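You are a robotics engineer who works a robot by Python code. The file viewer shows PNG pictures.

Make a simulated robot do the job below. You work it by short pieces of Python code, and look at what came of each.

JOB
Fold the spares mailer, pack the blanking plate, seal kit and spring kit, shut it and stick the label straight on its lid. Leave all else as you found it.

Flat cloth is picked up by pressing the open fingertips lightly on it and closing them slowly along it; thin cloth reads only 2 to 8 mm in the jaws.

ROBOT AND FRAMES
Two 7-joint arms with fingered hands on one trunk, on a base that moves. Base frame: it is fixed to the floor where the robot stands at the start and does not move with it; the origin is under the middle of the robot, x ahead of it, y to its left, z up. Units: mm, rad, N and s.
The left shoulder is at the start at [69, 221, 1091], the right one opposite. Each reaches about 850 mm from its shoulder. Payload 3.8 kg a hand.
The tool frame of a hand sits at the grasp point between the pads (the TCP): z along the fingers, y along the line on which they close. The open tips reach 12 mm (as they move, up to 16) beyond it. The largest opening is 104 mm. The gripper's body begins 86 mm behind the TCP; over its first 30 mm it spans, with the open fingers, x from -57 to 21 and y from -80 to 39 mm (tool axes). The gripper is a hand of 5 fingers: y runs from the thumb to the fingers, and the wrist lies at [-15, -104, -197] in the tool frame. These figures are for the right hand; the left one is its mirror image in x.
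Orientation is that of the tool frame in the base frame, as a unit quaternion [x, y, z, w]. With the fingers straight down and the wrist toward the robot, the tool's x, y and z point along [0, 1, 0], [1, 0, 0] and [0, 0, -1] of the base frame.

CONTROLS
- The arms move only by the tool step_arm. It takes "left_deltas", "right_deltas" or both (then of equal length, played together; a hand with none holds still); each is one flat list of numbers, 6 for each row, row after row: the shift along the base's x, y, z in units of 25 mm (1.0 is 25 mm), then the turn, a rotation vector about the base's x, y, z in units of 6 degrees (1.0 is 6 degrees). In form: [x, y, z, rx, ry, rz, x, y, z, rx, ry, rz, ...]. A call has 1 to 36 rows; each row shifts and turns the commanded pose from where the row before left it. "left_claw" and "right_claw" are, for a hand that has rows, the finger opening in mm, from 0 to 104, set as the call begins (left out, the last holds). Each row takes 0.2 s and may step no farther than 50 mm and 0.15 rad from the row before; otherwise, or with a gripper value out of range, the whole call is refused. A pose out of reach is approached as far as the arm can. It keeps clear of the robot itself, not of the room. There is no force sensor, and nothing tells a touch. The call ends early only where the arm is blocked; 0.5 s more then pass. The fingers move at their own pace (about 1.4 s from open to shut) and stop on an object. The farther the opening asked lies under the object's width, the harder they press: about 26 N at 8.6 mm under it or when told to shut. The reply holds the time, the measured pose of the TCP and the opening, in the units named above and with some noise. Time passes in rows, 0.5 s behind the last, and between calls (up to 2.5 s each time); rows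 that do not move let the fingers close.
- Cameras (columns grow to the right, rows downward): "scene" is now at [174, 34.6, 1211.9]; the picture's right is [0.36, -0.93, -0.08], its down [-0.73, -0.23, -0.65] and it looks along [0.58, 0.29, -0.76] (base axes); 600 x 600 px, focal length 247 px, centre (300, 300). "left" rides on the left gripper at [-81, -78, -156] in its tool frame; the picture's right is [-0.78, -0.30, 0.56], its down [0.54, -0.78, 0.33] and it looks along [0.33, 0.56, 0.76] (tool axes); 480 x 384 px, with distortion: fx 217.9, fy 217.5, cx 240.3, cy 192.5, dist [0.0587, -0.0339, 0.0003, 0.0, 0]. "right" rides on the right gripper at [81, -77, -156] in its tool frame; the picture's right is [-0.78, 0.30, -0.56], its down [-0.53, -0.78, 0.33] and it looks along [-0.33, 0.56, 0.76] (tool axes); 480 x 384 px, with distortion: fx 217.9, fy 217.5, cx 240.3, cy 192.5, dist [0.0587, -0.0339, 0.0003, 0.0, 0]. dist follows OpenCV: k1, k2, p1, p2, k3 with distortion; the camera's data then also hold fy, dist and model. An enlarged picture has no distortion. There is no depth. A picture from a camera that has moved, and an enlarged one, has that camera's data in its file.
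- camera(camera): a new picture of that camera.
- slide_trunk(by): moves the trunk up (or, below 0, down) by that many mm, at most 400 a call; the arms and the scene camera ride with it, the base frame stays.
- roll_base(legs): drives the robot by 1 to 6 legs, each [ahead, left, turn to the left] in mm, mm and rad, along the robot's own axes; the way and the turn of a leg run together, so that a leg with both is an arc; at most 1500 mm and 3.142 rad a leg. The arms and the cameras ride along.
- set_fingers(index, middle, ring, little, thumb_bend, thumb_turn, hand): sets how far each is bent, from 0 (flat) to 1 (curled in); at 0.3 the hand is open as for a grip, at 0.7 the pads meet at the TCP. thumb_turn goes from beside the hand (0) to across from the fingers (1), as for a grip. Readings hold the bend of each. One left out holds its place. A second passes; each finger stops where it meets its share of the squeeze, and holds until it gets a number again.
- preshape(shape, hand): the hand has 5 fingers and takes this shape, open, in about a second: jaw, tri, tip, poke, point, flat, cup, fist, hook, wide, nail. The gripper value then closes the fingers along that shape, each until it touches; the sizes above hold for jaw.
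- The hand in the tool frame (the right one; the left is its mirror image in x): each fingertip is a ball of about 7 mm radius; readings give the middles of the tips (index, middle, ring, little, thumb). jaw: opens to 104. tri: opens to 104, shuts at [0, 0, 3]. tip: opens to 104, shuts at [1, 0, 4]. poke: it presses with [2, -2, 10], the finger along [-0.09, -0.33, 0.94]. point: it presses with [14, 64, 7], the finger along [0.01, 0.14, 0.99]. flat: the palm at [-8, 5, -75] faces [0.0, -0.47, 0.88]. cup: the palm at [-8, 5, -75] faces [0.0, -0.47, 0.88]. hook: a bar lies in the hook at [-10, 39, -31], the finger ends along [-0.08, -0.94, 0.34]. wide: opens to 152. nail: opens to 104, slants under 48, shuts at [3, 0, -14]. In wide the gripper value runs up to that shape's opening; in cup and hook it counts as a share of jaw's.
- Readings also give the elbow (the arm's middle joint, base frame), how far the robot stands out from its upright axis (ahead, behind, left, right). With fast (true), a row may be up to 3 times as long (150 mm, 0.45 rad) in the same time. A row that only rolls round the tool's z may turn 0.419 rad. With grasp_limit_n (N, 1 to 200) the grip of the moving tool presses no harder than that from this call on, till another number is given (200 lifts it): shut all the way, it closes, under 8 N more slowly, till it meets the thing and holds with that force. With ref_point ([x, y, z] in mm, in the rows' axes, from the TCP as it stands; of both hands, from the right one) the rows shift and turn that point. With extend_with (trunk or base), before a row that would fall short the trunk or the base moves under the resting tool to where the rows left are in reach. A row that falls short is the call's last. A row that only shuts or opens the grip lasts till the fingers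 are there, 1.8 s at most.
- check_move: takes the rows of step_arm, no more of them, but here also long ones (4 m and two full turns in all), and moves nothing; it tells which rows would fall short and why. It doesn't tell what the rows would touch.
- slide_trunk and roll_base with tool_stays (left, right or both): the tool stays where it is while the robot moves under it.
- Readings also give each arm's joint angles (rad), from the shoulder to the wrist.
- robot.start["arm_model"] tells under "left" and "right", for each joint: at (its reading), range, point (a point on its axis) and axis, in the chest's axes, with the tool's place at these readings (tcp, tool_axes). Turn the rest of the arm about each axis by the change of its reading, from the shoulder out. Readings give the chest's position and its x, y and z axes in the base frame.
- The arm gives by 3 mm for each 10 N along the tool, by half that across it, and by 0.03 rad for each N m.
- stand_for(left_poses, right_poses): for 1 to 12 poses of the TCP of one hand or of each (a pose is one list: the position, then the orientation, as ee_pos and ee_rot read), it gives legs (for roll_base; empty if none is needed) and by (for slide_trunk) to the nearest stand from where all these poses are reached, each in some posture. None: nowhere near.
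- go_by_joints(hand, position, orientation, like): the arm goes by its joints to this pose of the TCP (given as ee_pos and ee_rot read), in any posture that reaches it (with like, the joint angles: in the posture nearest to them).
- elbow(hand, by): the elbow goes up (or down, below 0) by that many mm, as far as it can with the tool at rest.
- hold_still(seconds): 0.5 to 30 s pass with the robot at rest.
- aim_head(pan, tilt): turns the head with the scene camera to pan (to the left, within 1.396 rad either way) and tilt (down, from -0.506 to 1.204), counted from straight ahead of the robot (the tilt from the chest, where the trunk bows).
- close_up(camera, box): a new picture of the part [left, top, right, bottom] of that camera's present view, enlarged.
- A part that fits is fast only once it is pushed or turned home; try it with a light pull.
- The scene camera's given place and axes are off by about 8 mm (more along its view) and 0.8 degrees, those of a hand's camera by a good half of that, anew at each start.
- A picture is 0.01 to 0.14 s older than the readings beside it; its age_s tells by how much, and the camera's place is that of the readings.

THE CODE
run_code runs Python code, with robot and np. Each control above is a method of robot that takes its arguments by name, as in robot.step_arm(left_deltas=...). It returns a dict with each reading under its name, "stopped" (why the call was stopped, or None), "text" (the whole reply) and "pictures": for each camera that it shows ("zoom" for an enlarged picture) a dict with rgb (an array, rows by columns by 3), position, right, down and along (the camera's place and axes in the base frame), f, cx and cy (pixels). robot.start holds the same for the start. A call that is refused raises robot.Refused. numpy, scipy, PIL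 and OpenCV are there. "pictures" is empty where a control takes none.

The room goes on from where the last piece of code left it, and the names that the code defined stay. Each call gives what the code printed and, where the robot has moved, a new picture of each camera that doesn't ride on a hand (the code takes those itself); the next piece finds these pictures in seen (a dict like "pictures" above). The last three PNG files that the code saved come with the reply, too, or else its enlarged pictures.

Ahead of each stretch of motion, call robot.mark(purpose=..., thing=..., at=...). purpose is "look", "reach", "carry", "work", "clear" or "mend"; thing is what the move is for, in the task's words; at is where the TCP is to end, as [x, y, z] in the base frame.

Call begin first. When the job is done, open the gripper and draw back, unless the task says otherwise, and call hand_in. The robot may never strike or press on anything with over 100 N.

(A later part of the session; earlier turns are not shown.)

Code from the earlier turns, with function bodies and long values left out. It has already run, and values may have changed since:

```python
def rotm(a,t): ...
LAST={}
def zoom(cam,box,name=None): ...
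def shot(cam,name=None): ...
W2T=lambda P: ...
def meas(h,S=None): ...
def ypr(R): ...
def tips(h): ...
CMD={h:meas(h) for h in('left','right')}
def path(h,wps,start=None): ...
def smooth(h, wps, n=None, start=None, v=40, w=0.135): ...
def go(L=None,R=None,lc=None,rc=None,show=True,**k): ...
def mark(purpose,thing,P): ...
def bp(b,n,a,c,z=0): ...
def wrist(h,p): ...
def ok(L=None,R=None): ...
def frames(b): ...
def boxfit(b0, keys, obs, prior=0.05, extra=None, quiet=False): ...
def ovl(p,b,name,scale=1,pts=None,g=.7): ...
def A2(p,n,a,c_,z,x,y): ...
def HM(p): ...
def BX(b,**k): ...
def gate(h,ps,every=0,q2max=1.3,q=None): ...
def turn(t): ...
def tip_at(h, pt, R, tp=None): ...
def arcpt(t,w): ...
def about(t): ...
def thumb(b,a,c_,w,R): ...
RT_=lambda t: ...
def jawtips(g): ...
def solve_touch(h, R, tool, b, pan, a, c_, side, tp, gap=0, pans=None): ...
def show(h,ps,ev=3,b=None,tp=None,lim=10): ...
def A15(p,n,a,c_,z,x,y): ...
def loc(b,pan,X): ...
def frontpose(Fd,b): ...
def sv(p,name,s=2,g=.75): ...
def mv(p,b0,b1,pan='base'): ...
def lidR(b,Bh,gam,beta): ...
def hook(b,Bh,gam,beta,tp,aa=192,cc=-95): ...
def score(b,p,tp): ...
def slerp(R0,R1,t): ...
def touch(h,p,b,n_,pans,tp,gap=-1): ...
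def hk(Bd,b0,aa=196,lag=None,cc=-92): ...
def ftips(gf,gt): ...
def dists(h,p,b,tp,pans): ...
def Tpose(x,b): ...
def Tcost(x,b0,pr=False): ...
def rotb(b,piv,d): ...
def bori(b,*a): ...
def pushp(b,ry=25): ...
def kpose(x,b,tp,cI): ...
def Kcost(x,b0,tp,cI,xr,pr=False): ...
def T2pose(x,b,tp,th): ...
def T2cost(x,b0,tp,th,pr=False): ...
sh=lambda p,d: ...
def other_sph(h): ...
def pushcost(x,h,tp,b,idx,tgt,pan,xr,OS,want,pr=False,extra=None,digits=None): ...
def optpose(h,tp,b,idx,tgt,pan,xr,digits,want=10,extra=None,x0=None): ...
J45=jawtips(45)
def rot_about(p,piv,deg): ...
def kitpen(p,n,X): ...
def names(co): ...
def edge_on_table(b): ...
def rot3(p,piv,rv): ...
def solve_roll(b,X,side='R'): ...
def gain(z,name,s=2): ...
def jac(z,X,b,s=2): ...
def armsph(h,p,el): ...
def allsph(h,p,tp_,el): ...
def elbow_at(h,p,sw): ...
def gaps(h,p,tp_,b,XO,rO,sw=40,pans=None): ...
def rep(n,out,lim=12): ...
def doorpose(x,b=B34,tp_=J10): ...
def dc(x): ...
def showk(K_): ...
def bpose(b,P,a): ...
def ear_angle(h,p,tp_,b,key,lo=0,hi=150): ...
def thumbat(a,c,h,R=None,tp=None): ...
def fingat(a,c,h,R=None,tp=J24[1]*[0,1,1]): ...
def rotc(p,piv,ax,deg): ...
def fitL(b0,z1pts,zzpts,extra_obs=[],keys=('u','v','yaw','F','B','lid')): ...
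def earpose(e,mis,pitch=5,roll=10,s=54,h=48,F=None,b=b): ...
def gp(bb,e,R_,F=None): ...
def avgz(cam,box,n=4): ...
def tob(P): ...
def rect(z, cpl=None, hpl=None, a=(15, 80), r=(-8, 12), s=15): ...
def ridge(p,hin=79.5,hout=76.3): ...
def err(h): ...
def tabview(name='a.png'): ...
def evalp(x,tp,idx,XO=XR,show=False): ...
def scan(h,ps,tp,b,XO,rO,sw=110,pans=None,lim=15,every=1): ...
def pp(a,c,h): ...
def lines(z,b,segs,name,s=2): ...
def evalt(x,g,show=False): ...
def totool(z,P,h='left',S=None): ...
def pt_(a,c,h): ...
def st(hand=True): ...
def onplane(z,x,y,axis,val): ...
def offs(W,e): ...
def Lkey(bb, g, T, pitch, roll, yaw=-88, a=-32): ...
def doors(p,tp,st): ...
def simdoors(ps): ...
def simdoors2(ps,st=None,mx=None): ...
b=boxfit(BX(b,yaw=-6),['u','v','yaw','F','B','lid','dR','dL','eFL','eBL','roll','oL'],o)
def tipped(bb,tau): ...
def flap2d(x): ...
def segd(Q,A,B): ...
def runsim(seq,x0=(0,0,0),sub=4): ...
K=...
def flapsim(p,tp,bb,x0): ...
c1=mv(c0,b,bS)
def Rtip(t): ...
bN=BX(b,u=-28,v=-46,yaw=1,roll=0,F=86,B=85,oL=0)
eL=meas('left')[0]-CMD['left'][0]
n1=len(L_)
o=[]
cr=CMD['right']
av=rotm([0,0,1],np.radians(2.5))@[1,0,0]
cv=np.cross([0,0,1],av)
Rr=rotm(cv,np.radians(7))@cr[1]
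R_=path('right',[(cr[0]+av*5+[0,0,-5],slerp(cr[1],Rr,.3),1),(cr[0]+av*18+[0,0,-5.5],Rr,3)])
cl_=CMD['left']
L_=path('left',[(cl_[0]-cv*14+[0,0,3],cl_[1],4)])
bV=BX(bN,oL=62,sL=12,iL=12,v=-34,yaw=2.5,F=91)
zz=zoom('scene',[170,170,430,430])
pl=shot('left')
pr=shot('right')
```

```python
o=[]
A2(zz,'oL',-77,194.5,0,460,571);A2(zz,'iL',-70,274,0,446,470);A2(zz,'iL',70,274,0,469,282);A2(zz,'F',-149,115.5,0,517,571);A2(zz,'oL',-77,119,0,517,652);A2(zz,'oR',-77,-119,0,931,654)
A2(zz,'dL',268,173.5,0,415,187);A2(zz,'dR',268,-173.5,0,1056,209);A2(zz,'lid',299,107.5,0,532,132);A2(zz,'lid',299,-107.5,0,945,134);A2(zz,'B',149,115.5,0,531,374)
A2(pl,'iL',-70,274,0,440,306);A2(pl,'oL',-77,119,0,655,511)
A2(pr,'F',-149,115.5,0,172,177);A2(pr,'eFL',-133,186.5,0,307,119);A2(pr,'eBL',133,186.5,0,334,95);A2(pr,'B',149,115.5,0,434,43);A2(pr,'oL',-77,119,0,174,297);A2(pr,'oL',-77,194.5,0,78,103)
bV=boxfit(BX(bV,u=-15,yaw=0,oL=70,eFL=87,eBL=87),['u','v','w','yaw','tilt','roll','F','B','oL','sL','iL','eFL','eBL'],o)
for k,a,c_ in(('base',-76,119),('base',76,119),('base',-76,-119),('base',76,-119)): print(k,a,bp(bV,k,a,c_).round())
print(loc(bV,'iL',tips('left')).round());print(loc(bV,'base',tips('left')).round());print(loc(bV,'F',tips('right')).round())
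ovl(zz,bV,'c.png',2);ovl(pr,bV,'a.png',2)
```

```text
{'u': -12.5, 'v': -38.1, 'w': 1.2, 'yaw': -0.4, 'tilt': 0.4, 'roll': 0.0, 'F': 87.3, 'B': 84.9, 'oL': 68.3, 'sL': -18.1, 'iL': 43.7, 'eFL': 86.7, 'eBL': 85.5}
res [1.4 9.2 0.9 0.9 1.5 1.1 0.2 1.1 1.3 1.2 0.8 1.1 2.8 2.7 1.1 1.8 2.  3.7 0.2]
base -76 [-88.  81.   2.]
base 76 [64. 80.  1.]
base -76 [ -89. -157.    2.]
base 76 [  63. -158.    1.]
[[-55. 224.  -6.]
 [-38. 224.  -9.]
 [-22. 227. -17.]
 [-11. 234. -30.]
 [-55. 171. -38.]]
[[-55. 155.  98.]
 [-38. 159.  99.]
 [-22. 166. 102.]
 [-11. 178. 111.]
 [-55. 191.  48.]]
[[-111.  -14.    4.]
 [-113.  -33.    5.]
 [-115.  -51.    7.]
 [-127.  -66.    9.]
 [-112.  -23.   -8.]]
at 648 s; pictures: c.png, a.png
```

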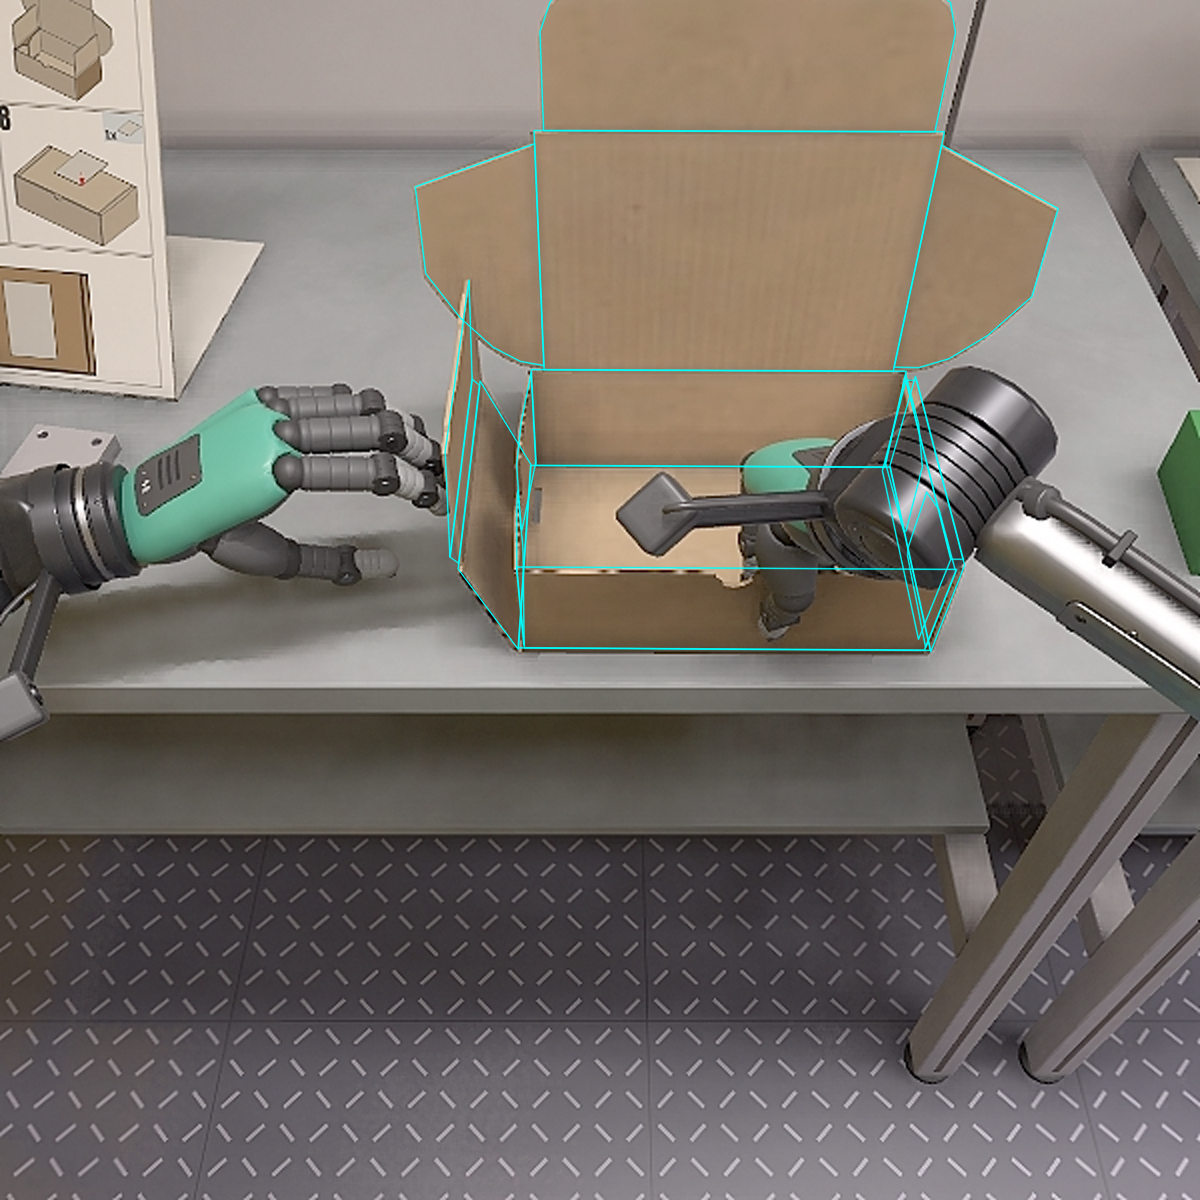

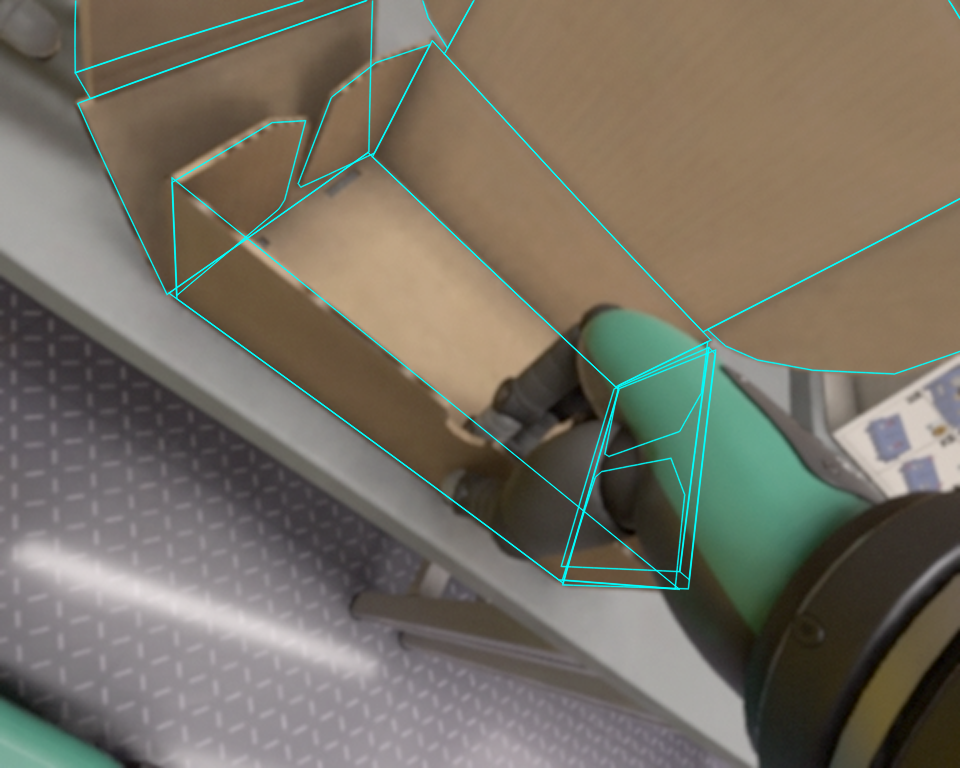

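```python
b=BX(bV,tilt=0,roll=0,w=1.5,sL=12.5,iL=12.5);fb=frames(b)['base'];Mi=np.linalg.inv(fb);cx=fb[:3,1];ax_=fb[:3,0]
eL=meas('left')[0]-CMD['left'][0];eL=np.array([1.5,-2.6,3.5])
K.update(K1=Lkey(b,45,(173,67),55,7,-84,a=-44),K1b=Lkey(b,45,(146,68),55,9,-86,a=-36),K2=Lkey(b,45,(128,59),53,10,-88,a=-32),K2b=Lkey(b,45,(127.5,54),39,12,-88,a=-31),K3=Lkey(b,45,(127.5,49),25,14,-88,a=-31))
W=[K[k] for k in('K1','K1b','K2','K2b','K3')]
L_=smooth('left',offs(W,eL),v=15,w=.085)
pR=meas('right');nR,XR,rR=allsph('right',pR,np.array(LAST['right_fingertips']),W2T(LAST['right_elbow']))
scan('left',[(p[0]+eL,p[1]) for p in L_],J45,b,XR,rR,sw=70,pans=['F','B','lid','dL'],lim=25)
gate('left',L_);ok(L_,None)
mark('work','mailer: roll the left inner wall over the ears',K['K3'][0])
go(L_,None,show=False)
err('left');err('right');print(tob(tips('left')).round())
bV=BX(b,oL=90,sL=58,iL=54,eFL=89,eBL=89)
zz=zoom('scene',[170,170,430,430]);ovl(zz,bV,'c.png',2)
pl=shot('left');ovl(pl,bV,'b.png',2);pr=shot('right');ovl(pr,bV,'a.png',2)
```

```text
0 [-46. 167.  88.] [-83.  55.   7.] 570.0 {}
1 [-42. 156.  94.] [-85.  55.   7.] 573.0 {}
2 [-38. 141.  94.] [-86.  55.   8.] 574.0 {}
3 [-34. 126.  94.] [-87.  55.   9.] 576.0 {}
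4 [-32. 113.  86.] [-88.  53.  10.] 581.0 {}
5 [-31. 109.  82.] [-88.  49.  11.] 574.0 {}
6 [-31. 107.  79.] [-88.  44.  11.] 565.0 {}
7 [-31. 106.  75.] [-88.  39.  12.] 556.0 {}
8 [-31. 104.  72.] [-88.  35.  13.] 548.0 {}
9 [-31. 102.  68.] [-88.  30.  13.] 541.0 {}
10 [-31. 101.  64.] [-88.  25.  14.] 534.0 {}
left end q [ 112.   66. -148.  127.  -68.   65.  143.] bad []
check 11 rows: every row is in reach
left fingertips at the last pose, as now bent (base frame): [[611.0, -20.0, 923.0], [625.0, -12.0, 927.0], [639.0, -4.0, 934.0], [648.0, 5.0, 949.0], [596.0, 35.0, 899.0]]
left TCP [-44.4  63.1  66.3] ypr [-88.3  25.5  14.1] err [-0.3 -2.5  4.2] rot err (u,v,w) [-0.5 -0.1  0.1] w 44.2
right TCP [-85.5 -59.9  40.1] ypr [ 7.6 -0.1  0.8] err [3.2 1.2 1.3] rot err (u,v,w) [ 0.5 -1.8 -0.1] w 0.0
[[-36.  72.  72.]
 [-20.  74.  77.]
 [ -4.  78.  84.]
 [  7.  84.  98.]
 [-33. 128.  49.]]
at 651 s; pictures: scene, c.png, b.png, a.png
```

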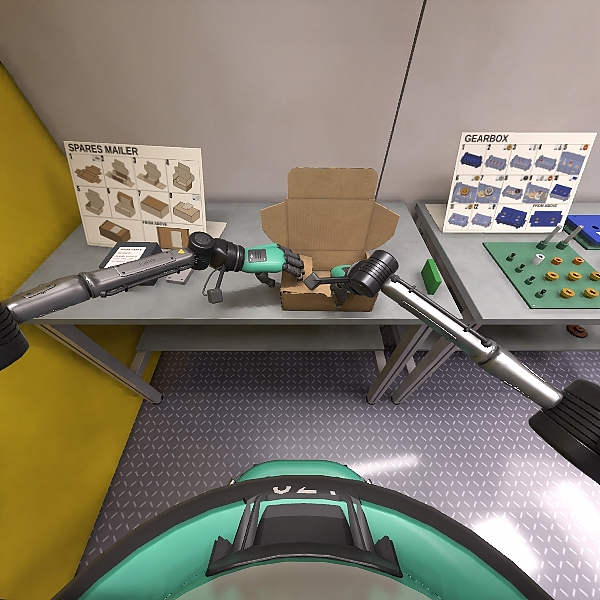

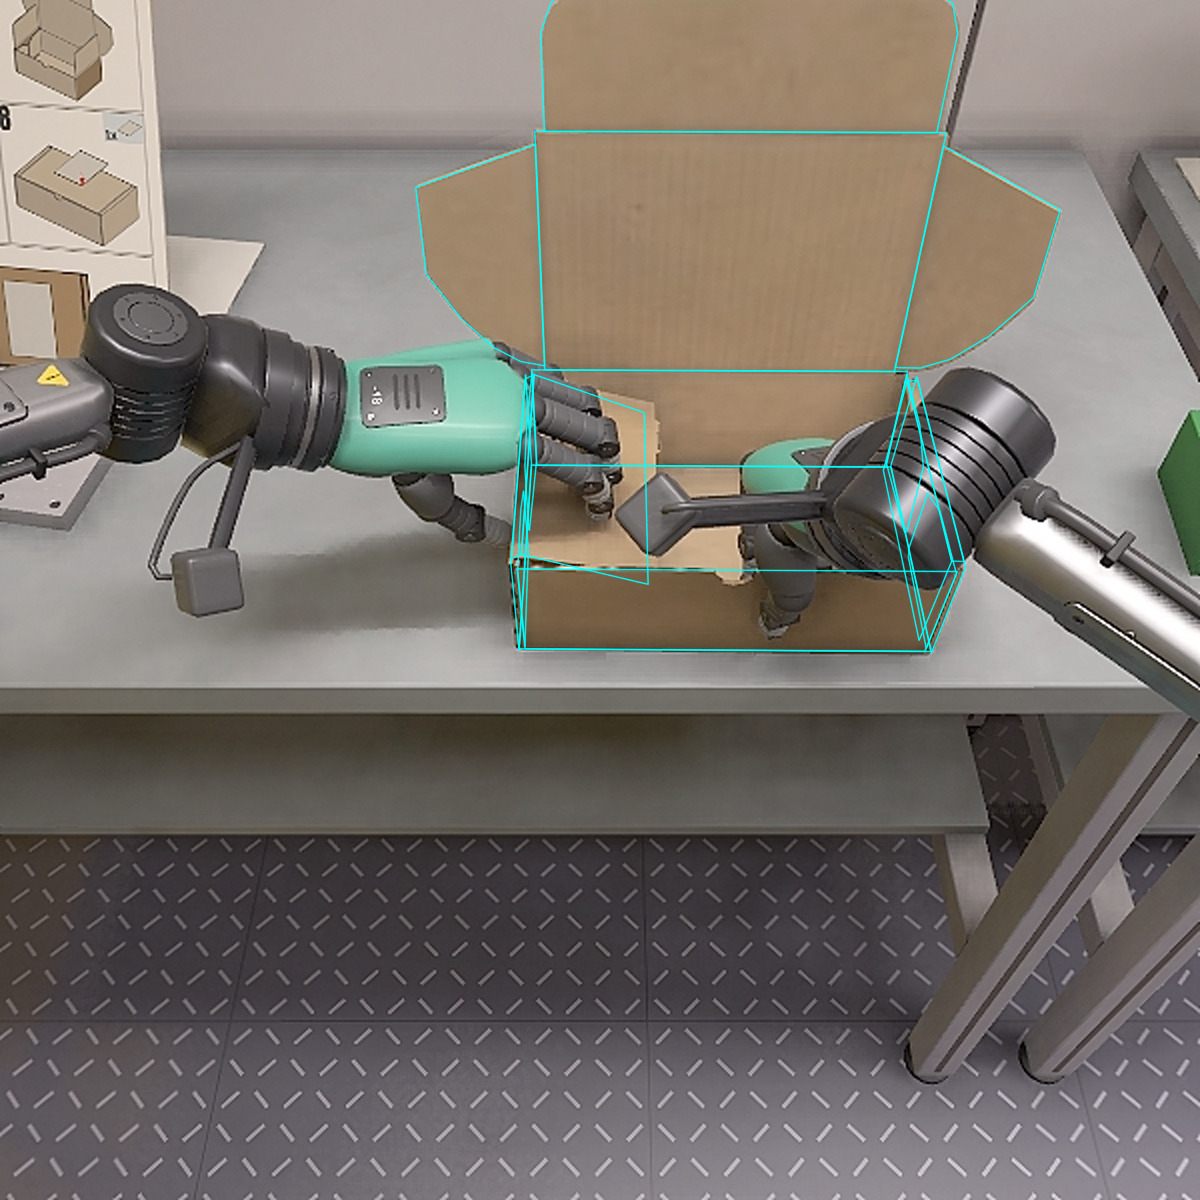

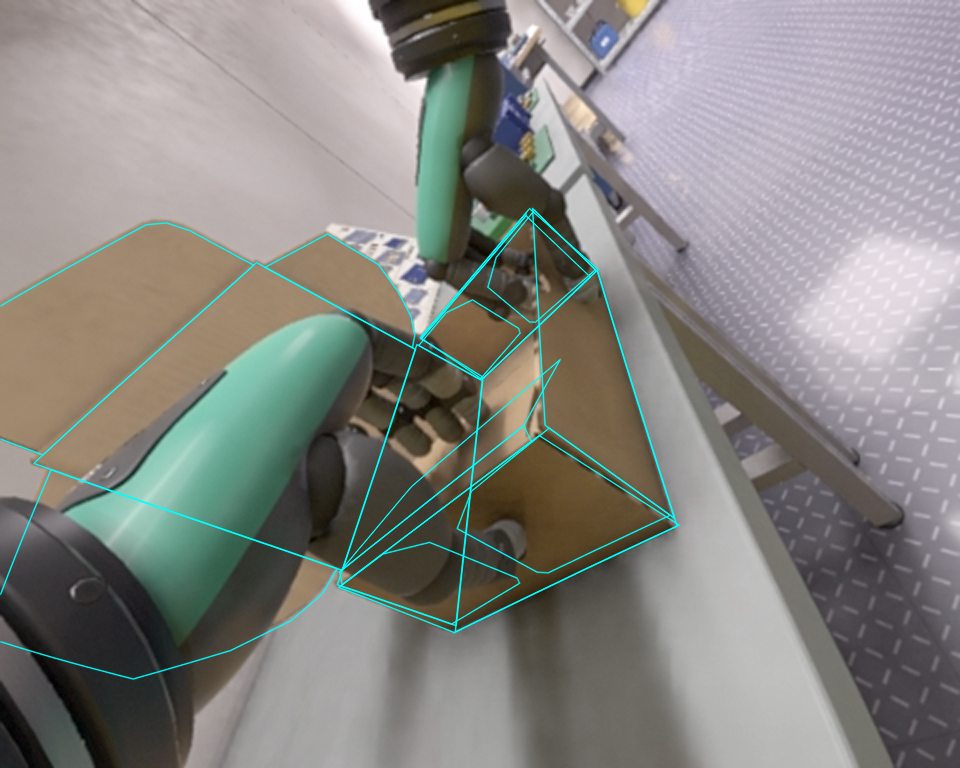

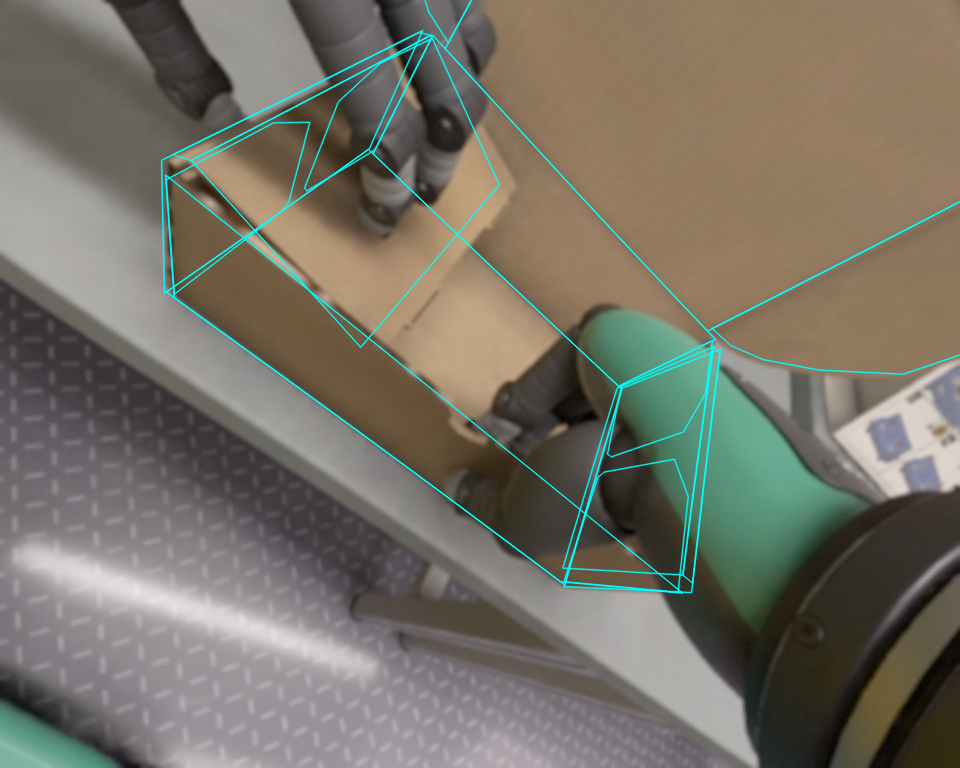

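```python
K.update(K3b=Lkey(b,28,(127.5,45),17,16,-88,a=-31),K4=Lkey(b,24,(127.5,39),8,18,-88,a=-31))
L_=smooth('left',offs([K['K3b'],K['K4']],eL),n=4)
z0=avgz('left',[245,195,295,235],3);gain(z0,'a.png')
go(L_,None,lc=24,grasp_limit_n=16,show=False)
err('left');err('right');print(tob(tips('left')).round(),LAST['left_bend'])
z0=avgz('left',[235,175,335,255],3);gain(z0,'b.png')
pr=avgz('right',[50,10,250,170],2);gain(pr,'c.png')
```

```text
left TCP [-44.1  70.9  46.9] ypr [-88.7   8.6  18.3] err [ 0.4 -1.9  4.5] rot err (u,v,w) [-0.6 -0.3 -0.3] w 34.5
right TCP [-86.2 -59.9  39.4] ypr [ 7.6 -0.3  0.6] err [2.5 1.3 0.6] rot err (u,v,w) [ 0.4 -1.7 -0.1] w 0.0
[[-36.  84.  43.]
 [-20.  86.  49.]
 [ -6.  90.  57.]
 [  5.  90.  73.]
 [-33. 129.  40.]] [0.57, 0.57, 0.6, 0.6, 0.58, 1.0]
at 653 s; pictures: scene, a.png, b.png, c.png
```

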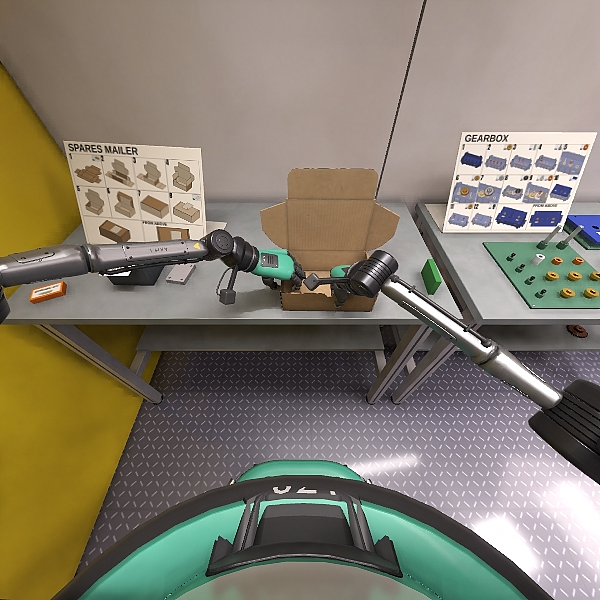

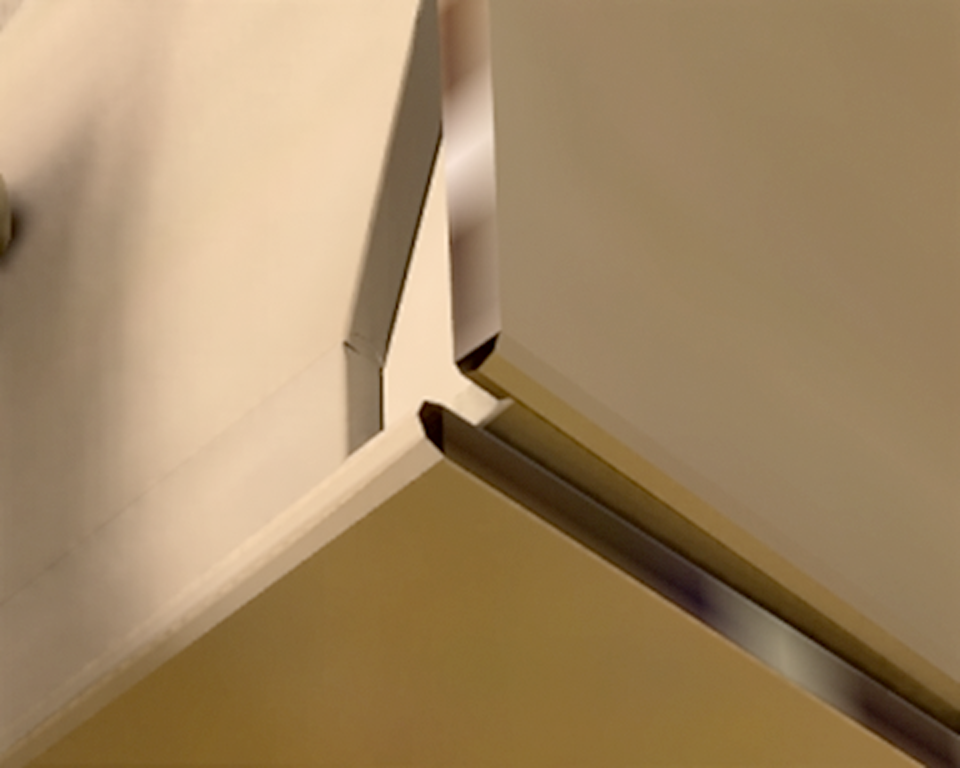

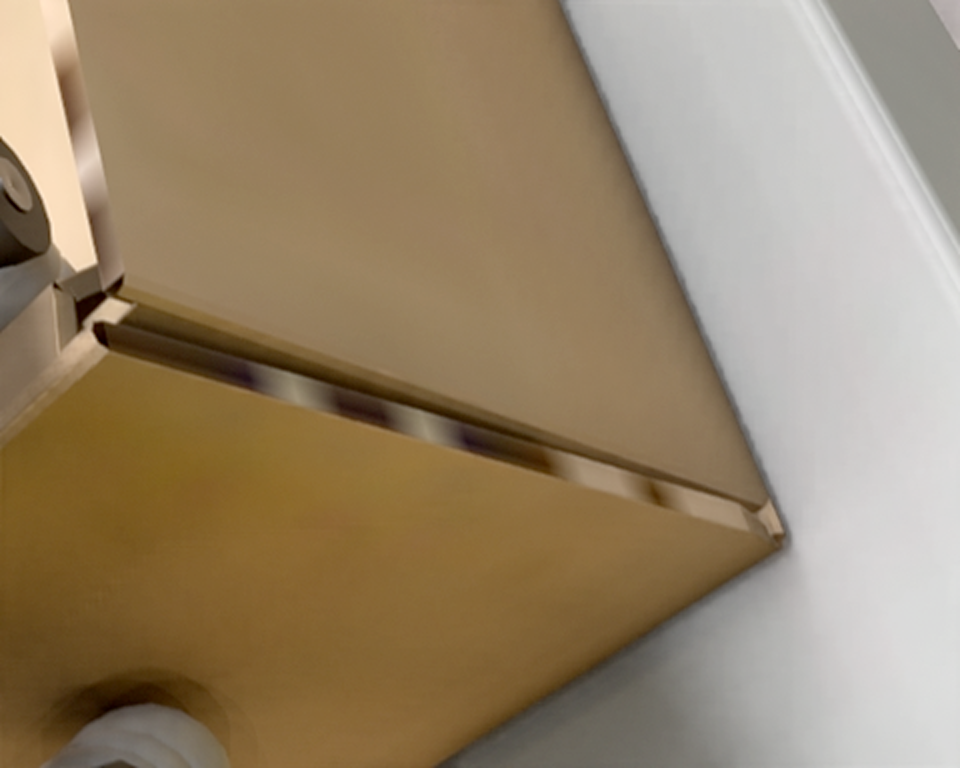

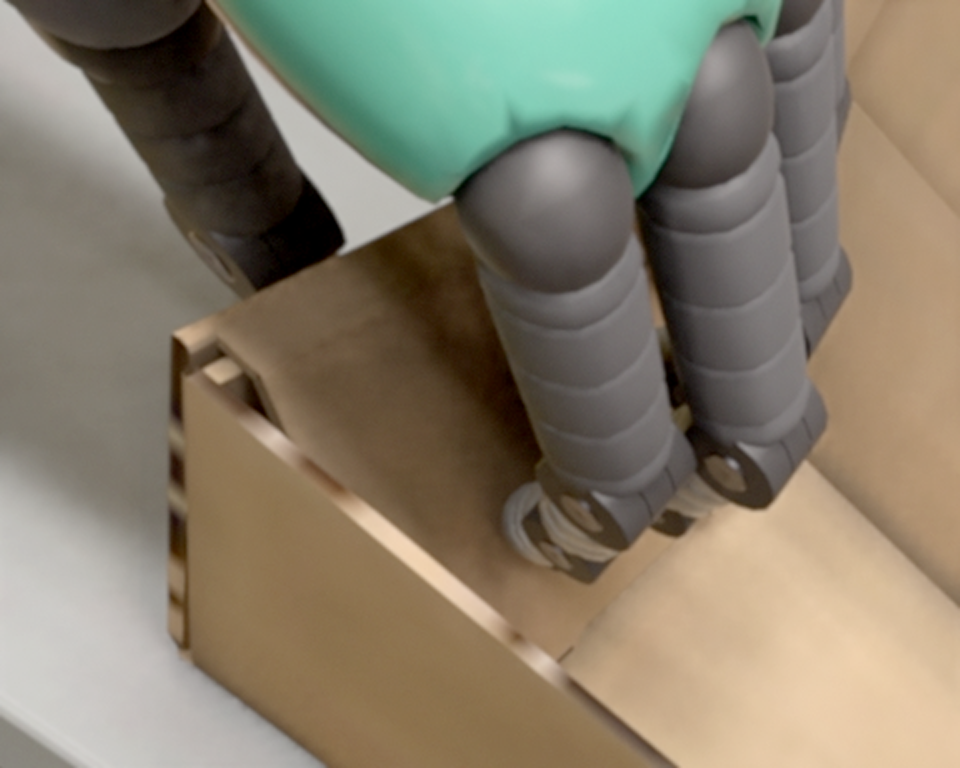

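```python
zc=avgz('right',[75,65,125,105],4);gain(zc,'a.png')
zd=avgz('left',[222,190,262,222],4);gain(zd,'b.png')
zz=zoom('scene',[265,245,345,325]);sv(zz,'c.png',1.5)
```

```text
at 653 s; pictures: a.png, b.png, c.png
```

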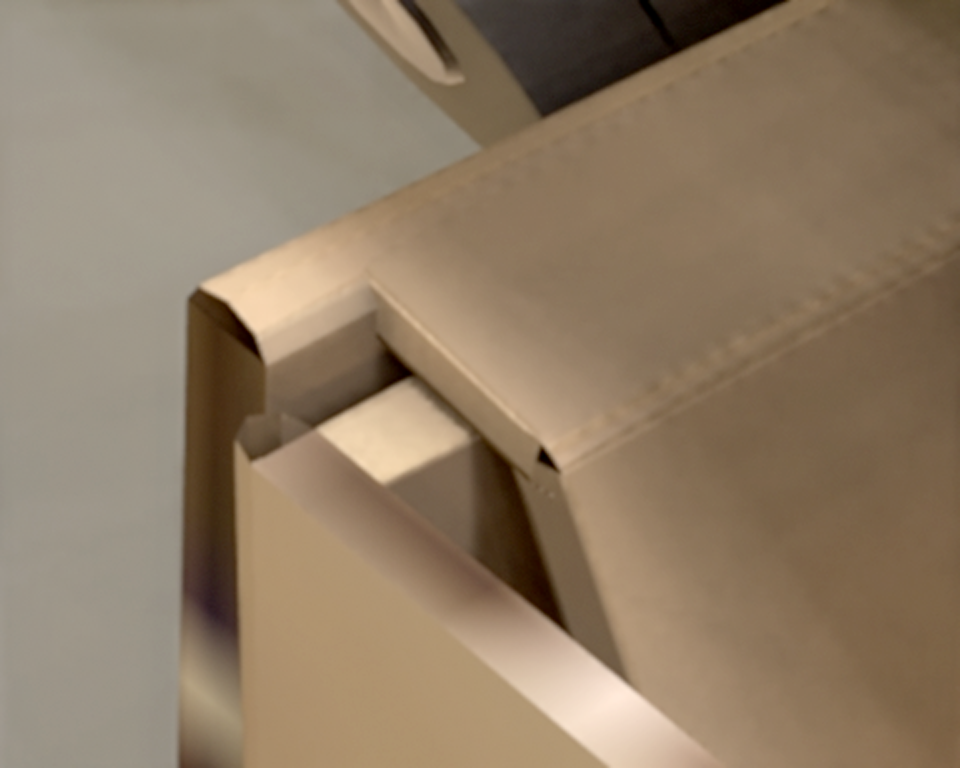

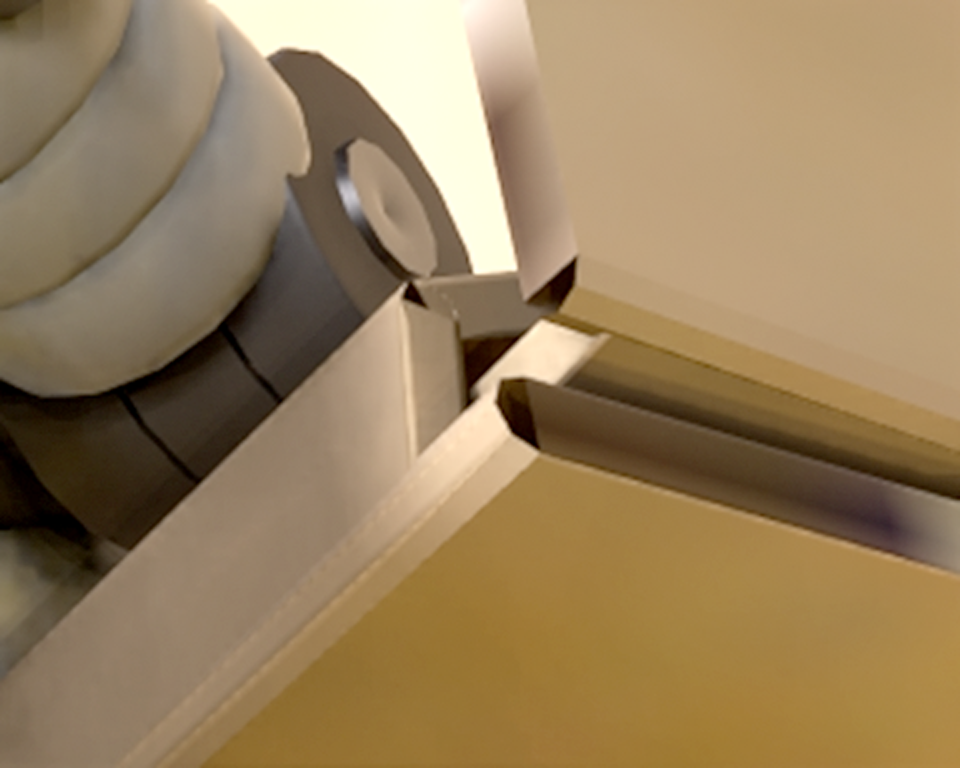

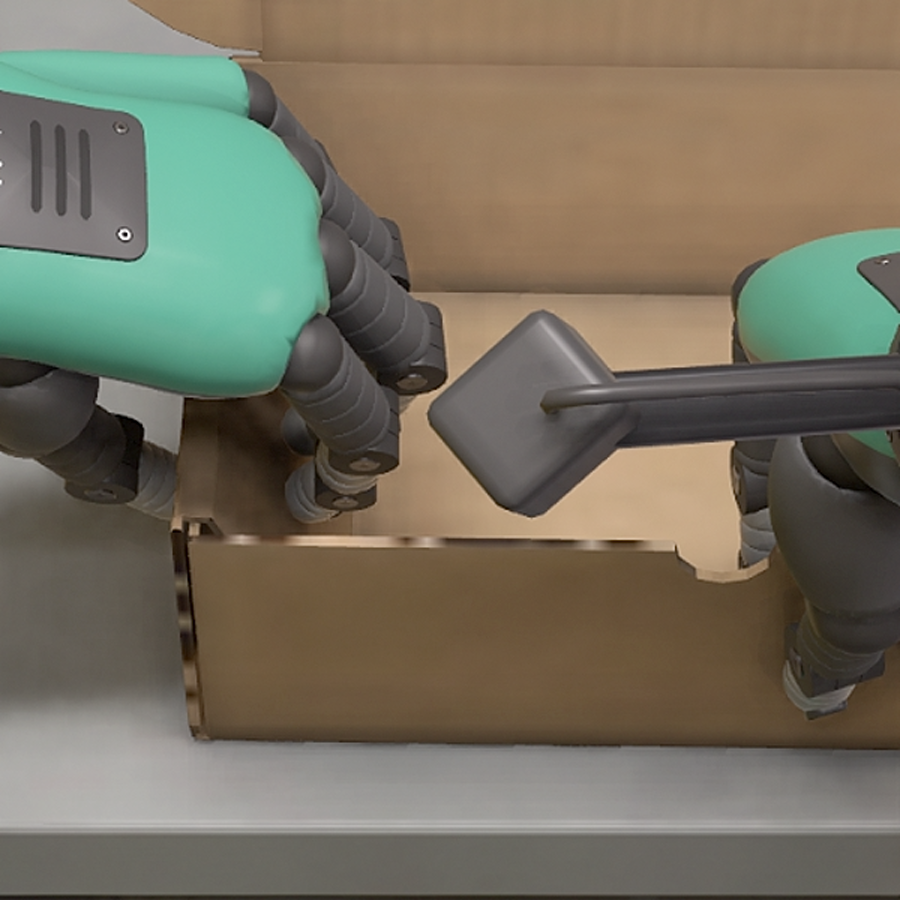

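```python
K['K5']=Lkey(b,9,(127.5,39.5),9,18,-88,a=-31)
eL=np.array([.4,-1.9,4.3])
L_=path('left',[(K['K5'][0]-eL,K['K5'][1],2)]);L_+=[L_[-1]]*2
mark('work','mailer: press the left inner wall out against the ears',K['K5'][0])
go(L_,None,lc=0,grasp_limit_n=200,show=False)
err('left');err('right');print(tob(tips('left')).round(),LAST['left_bend'])
zc=avgz('right',[75,65,125,105],3);gain(zc,'a.png')
pr=avgz('right',[60,20,240,164],3);gain(pr,'b.png')
zz=zoom('scene',[265,245,345,325]);sv(zz,'c.png',1.5)
```

```text
left TCP [-43.1  73.8  47.2] ypr [-89.2   9.3  18.2] err [ 0.5 -5.8  5.8] rot err (u,v,w) [-0.3 -0.2 -0.8] w 15.4
right TCP [-86.3 -59.6  38.5] ypr [ 7.7 -0.1  0.8] err [ 2.3  1.5 -0.3] rot err (u,v,w) [ 0.5 -1.9  0. ] w 0.0
[[-35.  97.  43.]
 [-19.  96.  48.]
 [ -5.  99.  57.]
 [  6. 104.  72.]
 [-32. 124.  41.]] [0.63, 0.64, 0.64, 0.68, 0.64, 1.0]
at 655 s; pictures: scene, a.png, b.png, c.png
```

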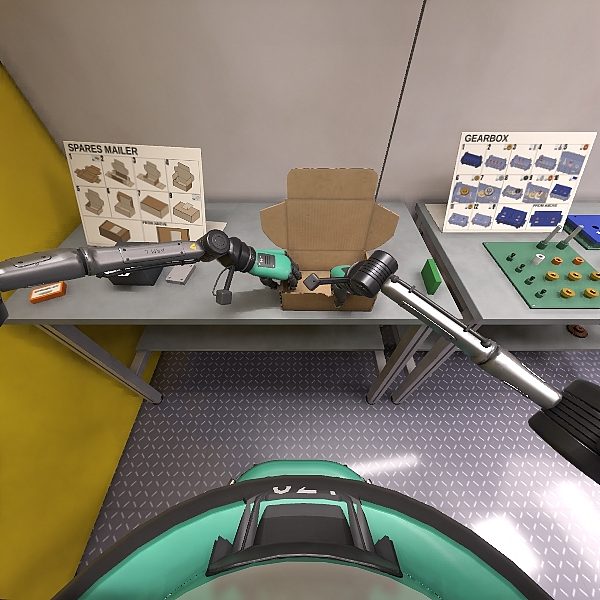

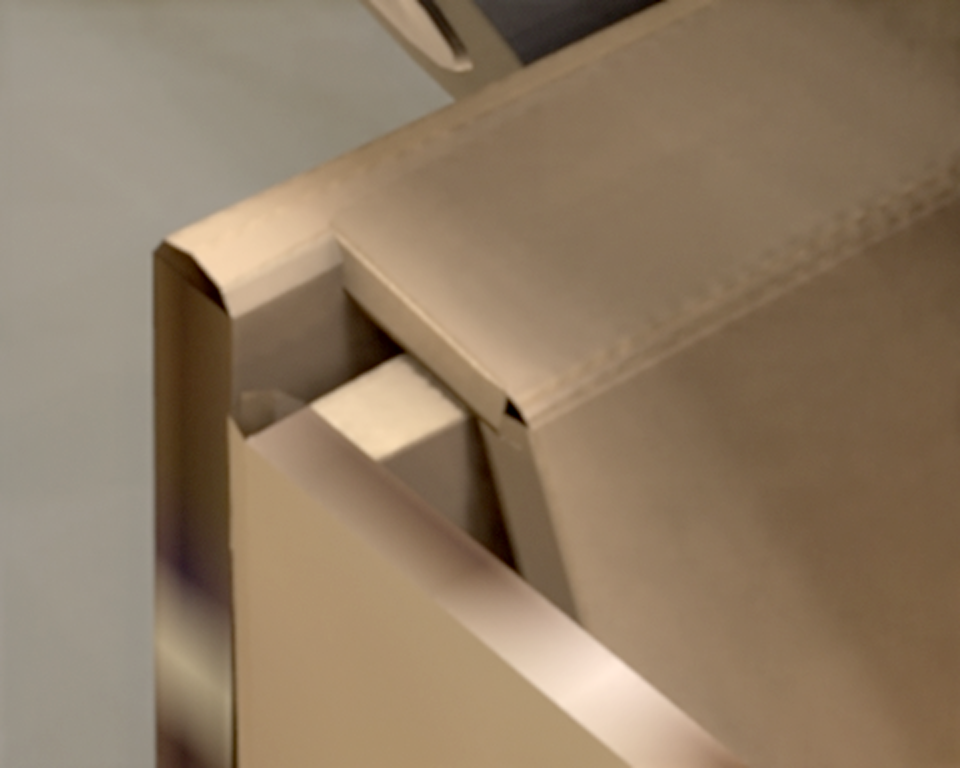

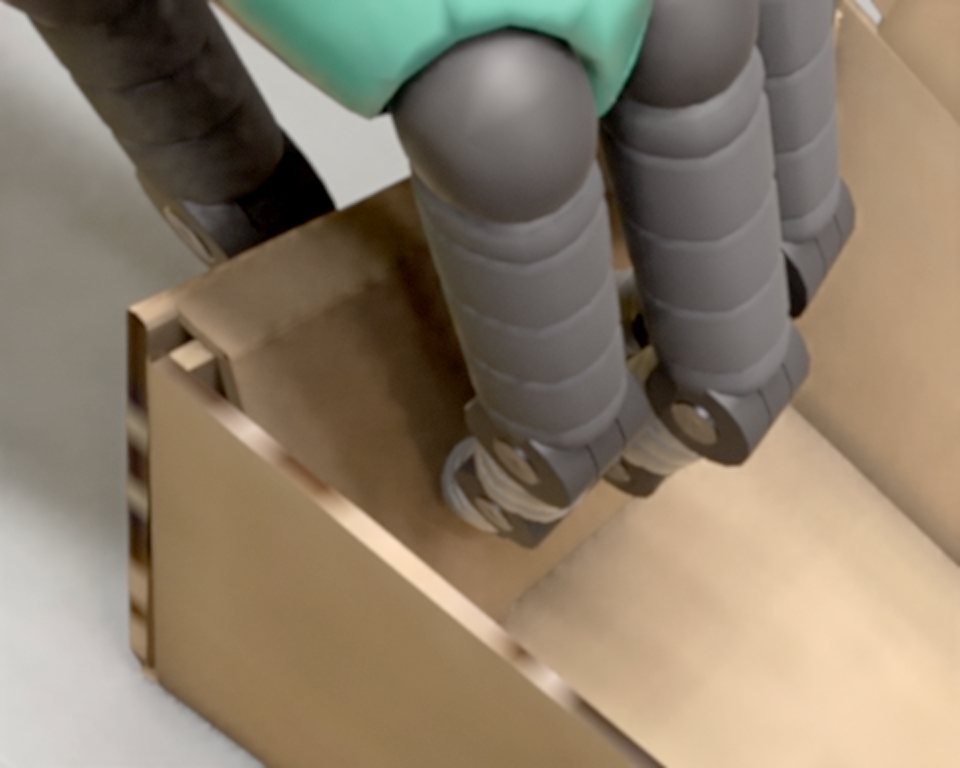

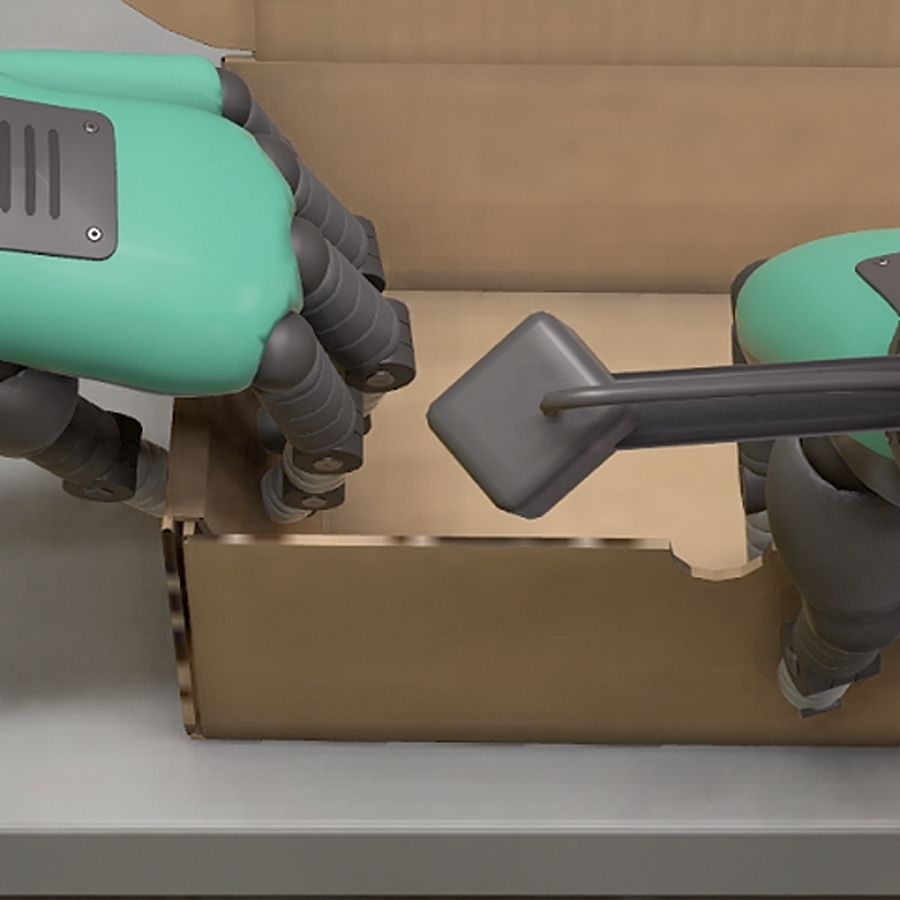

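```python
cl_=CMD['left'];pvL=bp(b,'base',-32,119,41)-eL
L_=[rotc(cl_,pvL,ax_,-t) for t in(5,10,14)];print(ypr(L_[-1][1]),L_[-1][0]-cl_[0])
L_+=[L_[-1]]
go(L_,None,show=False)
def stL():
    err('left');err('right');print(tob(tips('left')).round(),LAST['left_bend'])
    zc=avgz('right',[75,65,125,105],3);gain(zc,'a.png')
    pr=avgz('right',[60,20,240,164],3);gain(pr,'b.png')
    zz=zoom('scene',[265,245,345,325]);sv(zz,'c.png',1.5)
stL()
```

```text
[-88.2  23.   17.5] [0.  0.9 0.7]
left TCP [-44.1  76.6  45.8] ypr [-89.2  22.6  17.5] err [-0.4 -3.8  3.7] rot err (u,v,w) [ 0.4 -0.  -1. ] w 14.7
right TCP [-85.2 -60.   39.6] ypr [ 7.8 -0.   0.7] err [3.5 1.1 0.8] rot err (u,v,w) [ 0.4 -1.9  0.1] w 0.0
[[-36.  99.  45.]
 [-20. 100.  50.]
 [ -5. 102.  58.]
 [  5. 107.  73.]
 [-32. 125.  38.]] [0.63, 0.63, 0.62, 0.63, 0.64, 1.0]
at 656 s; pictures: scene, a.png, b.png, c.png
```

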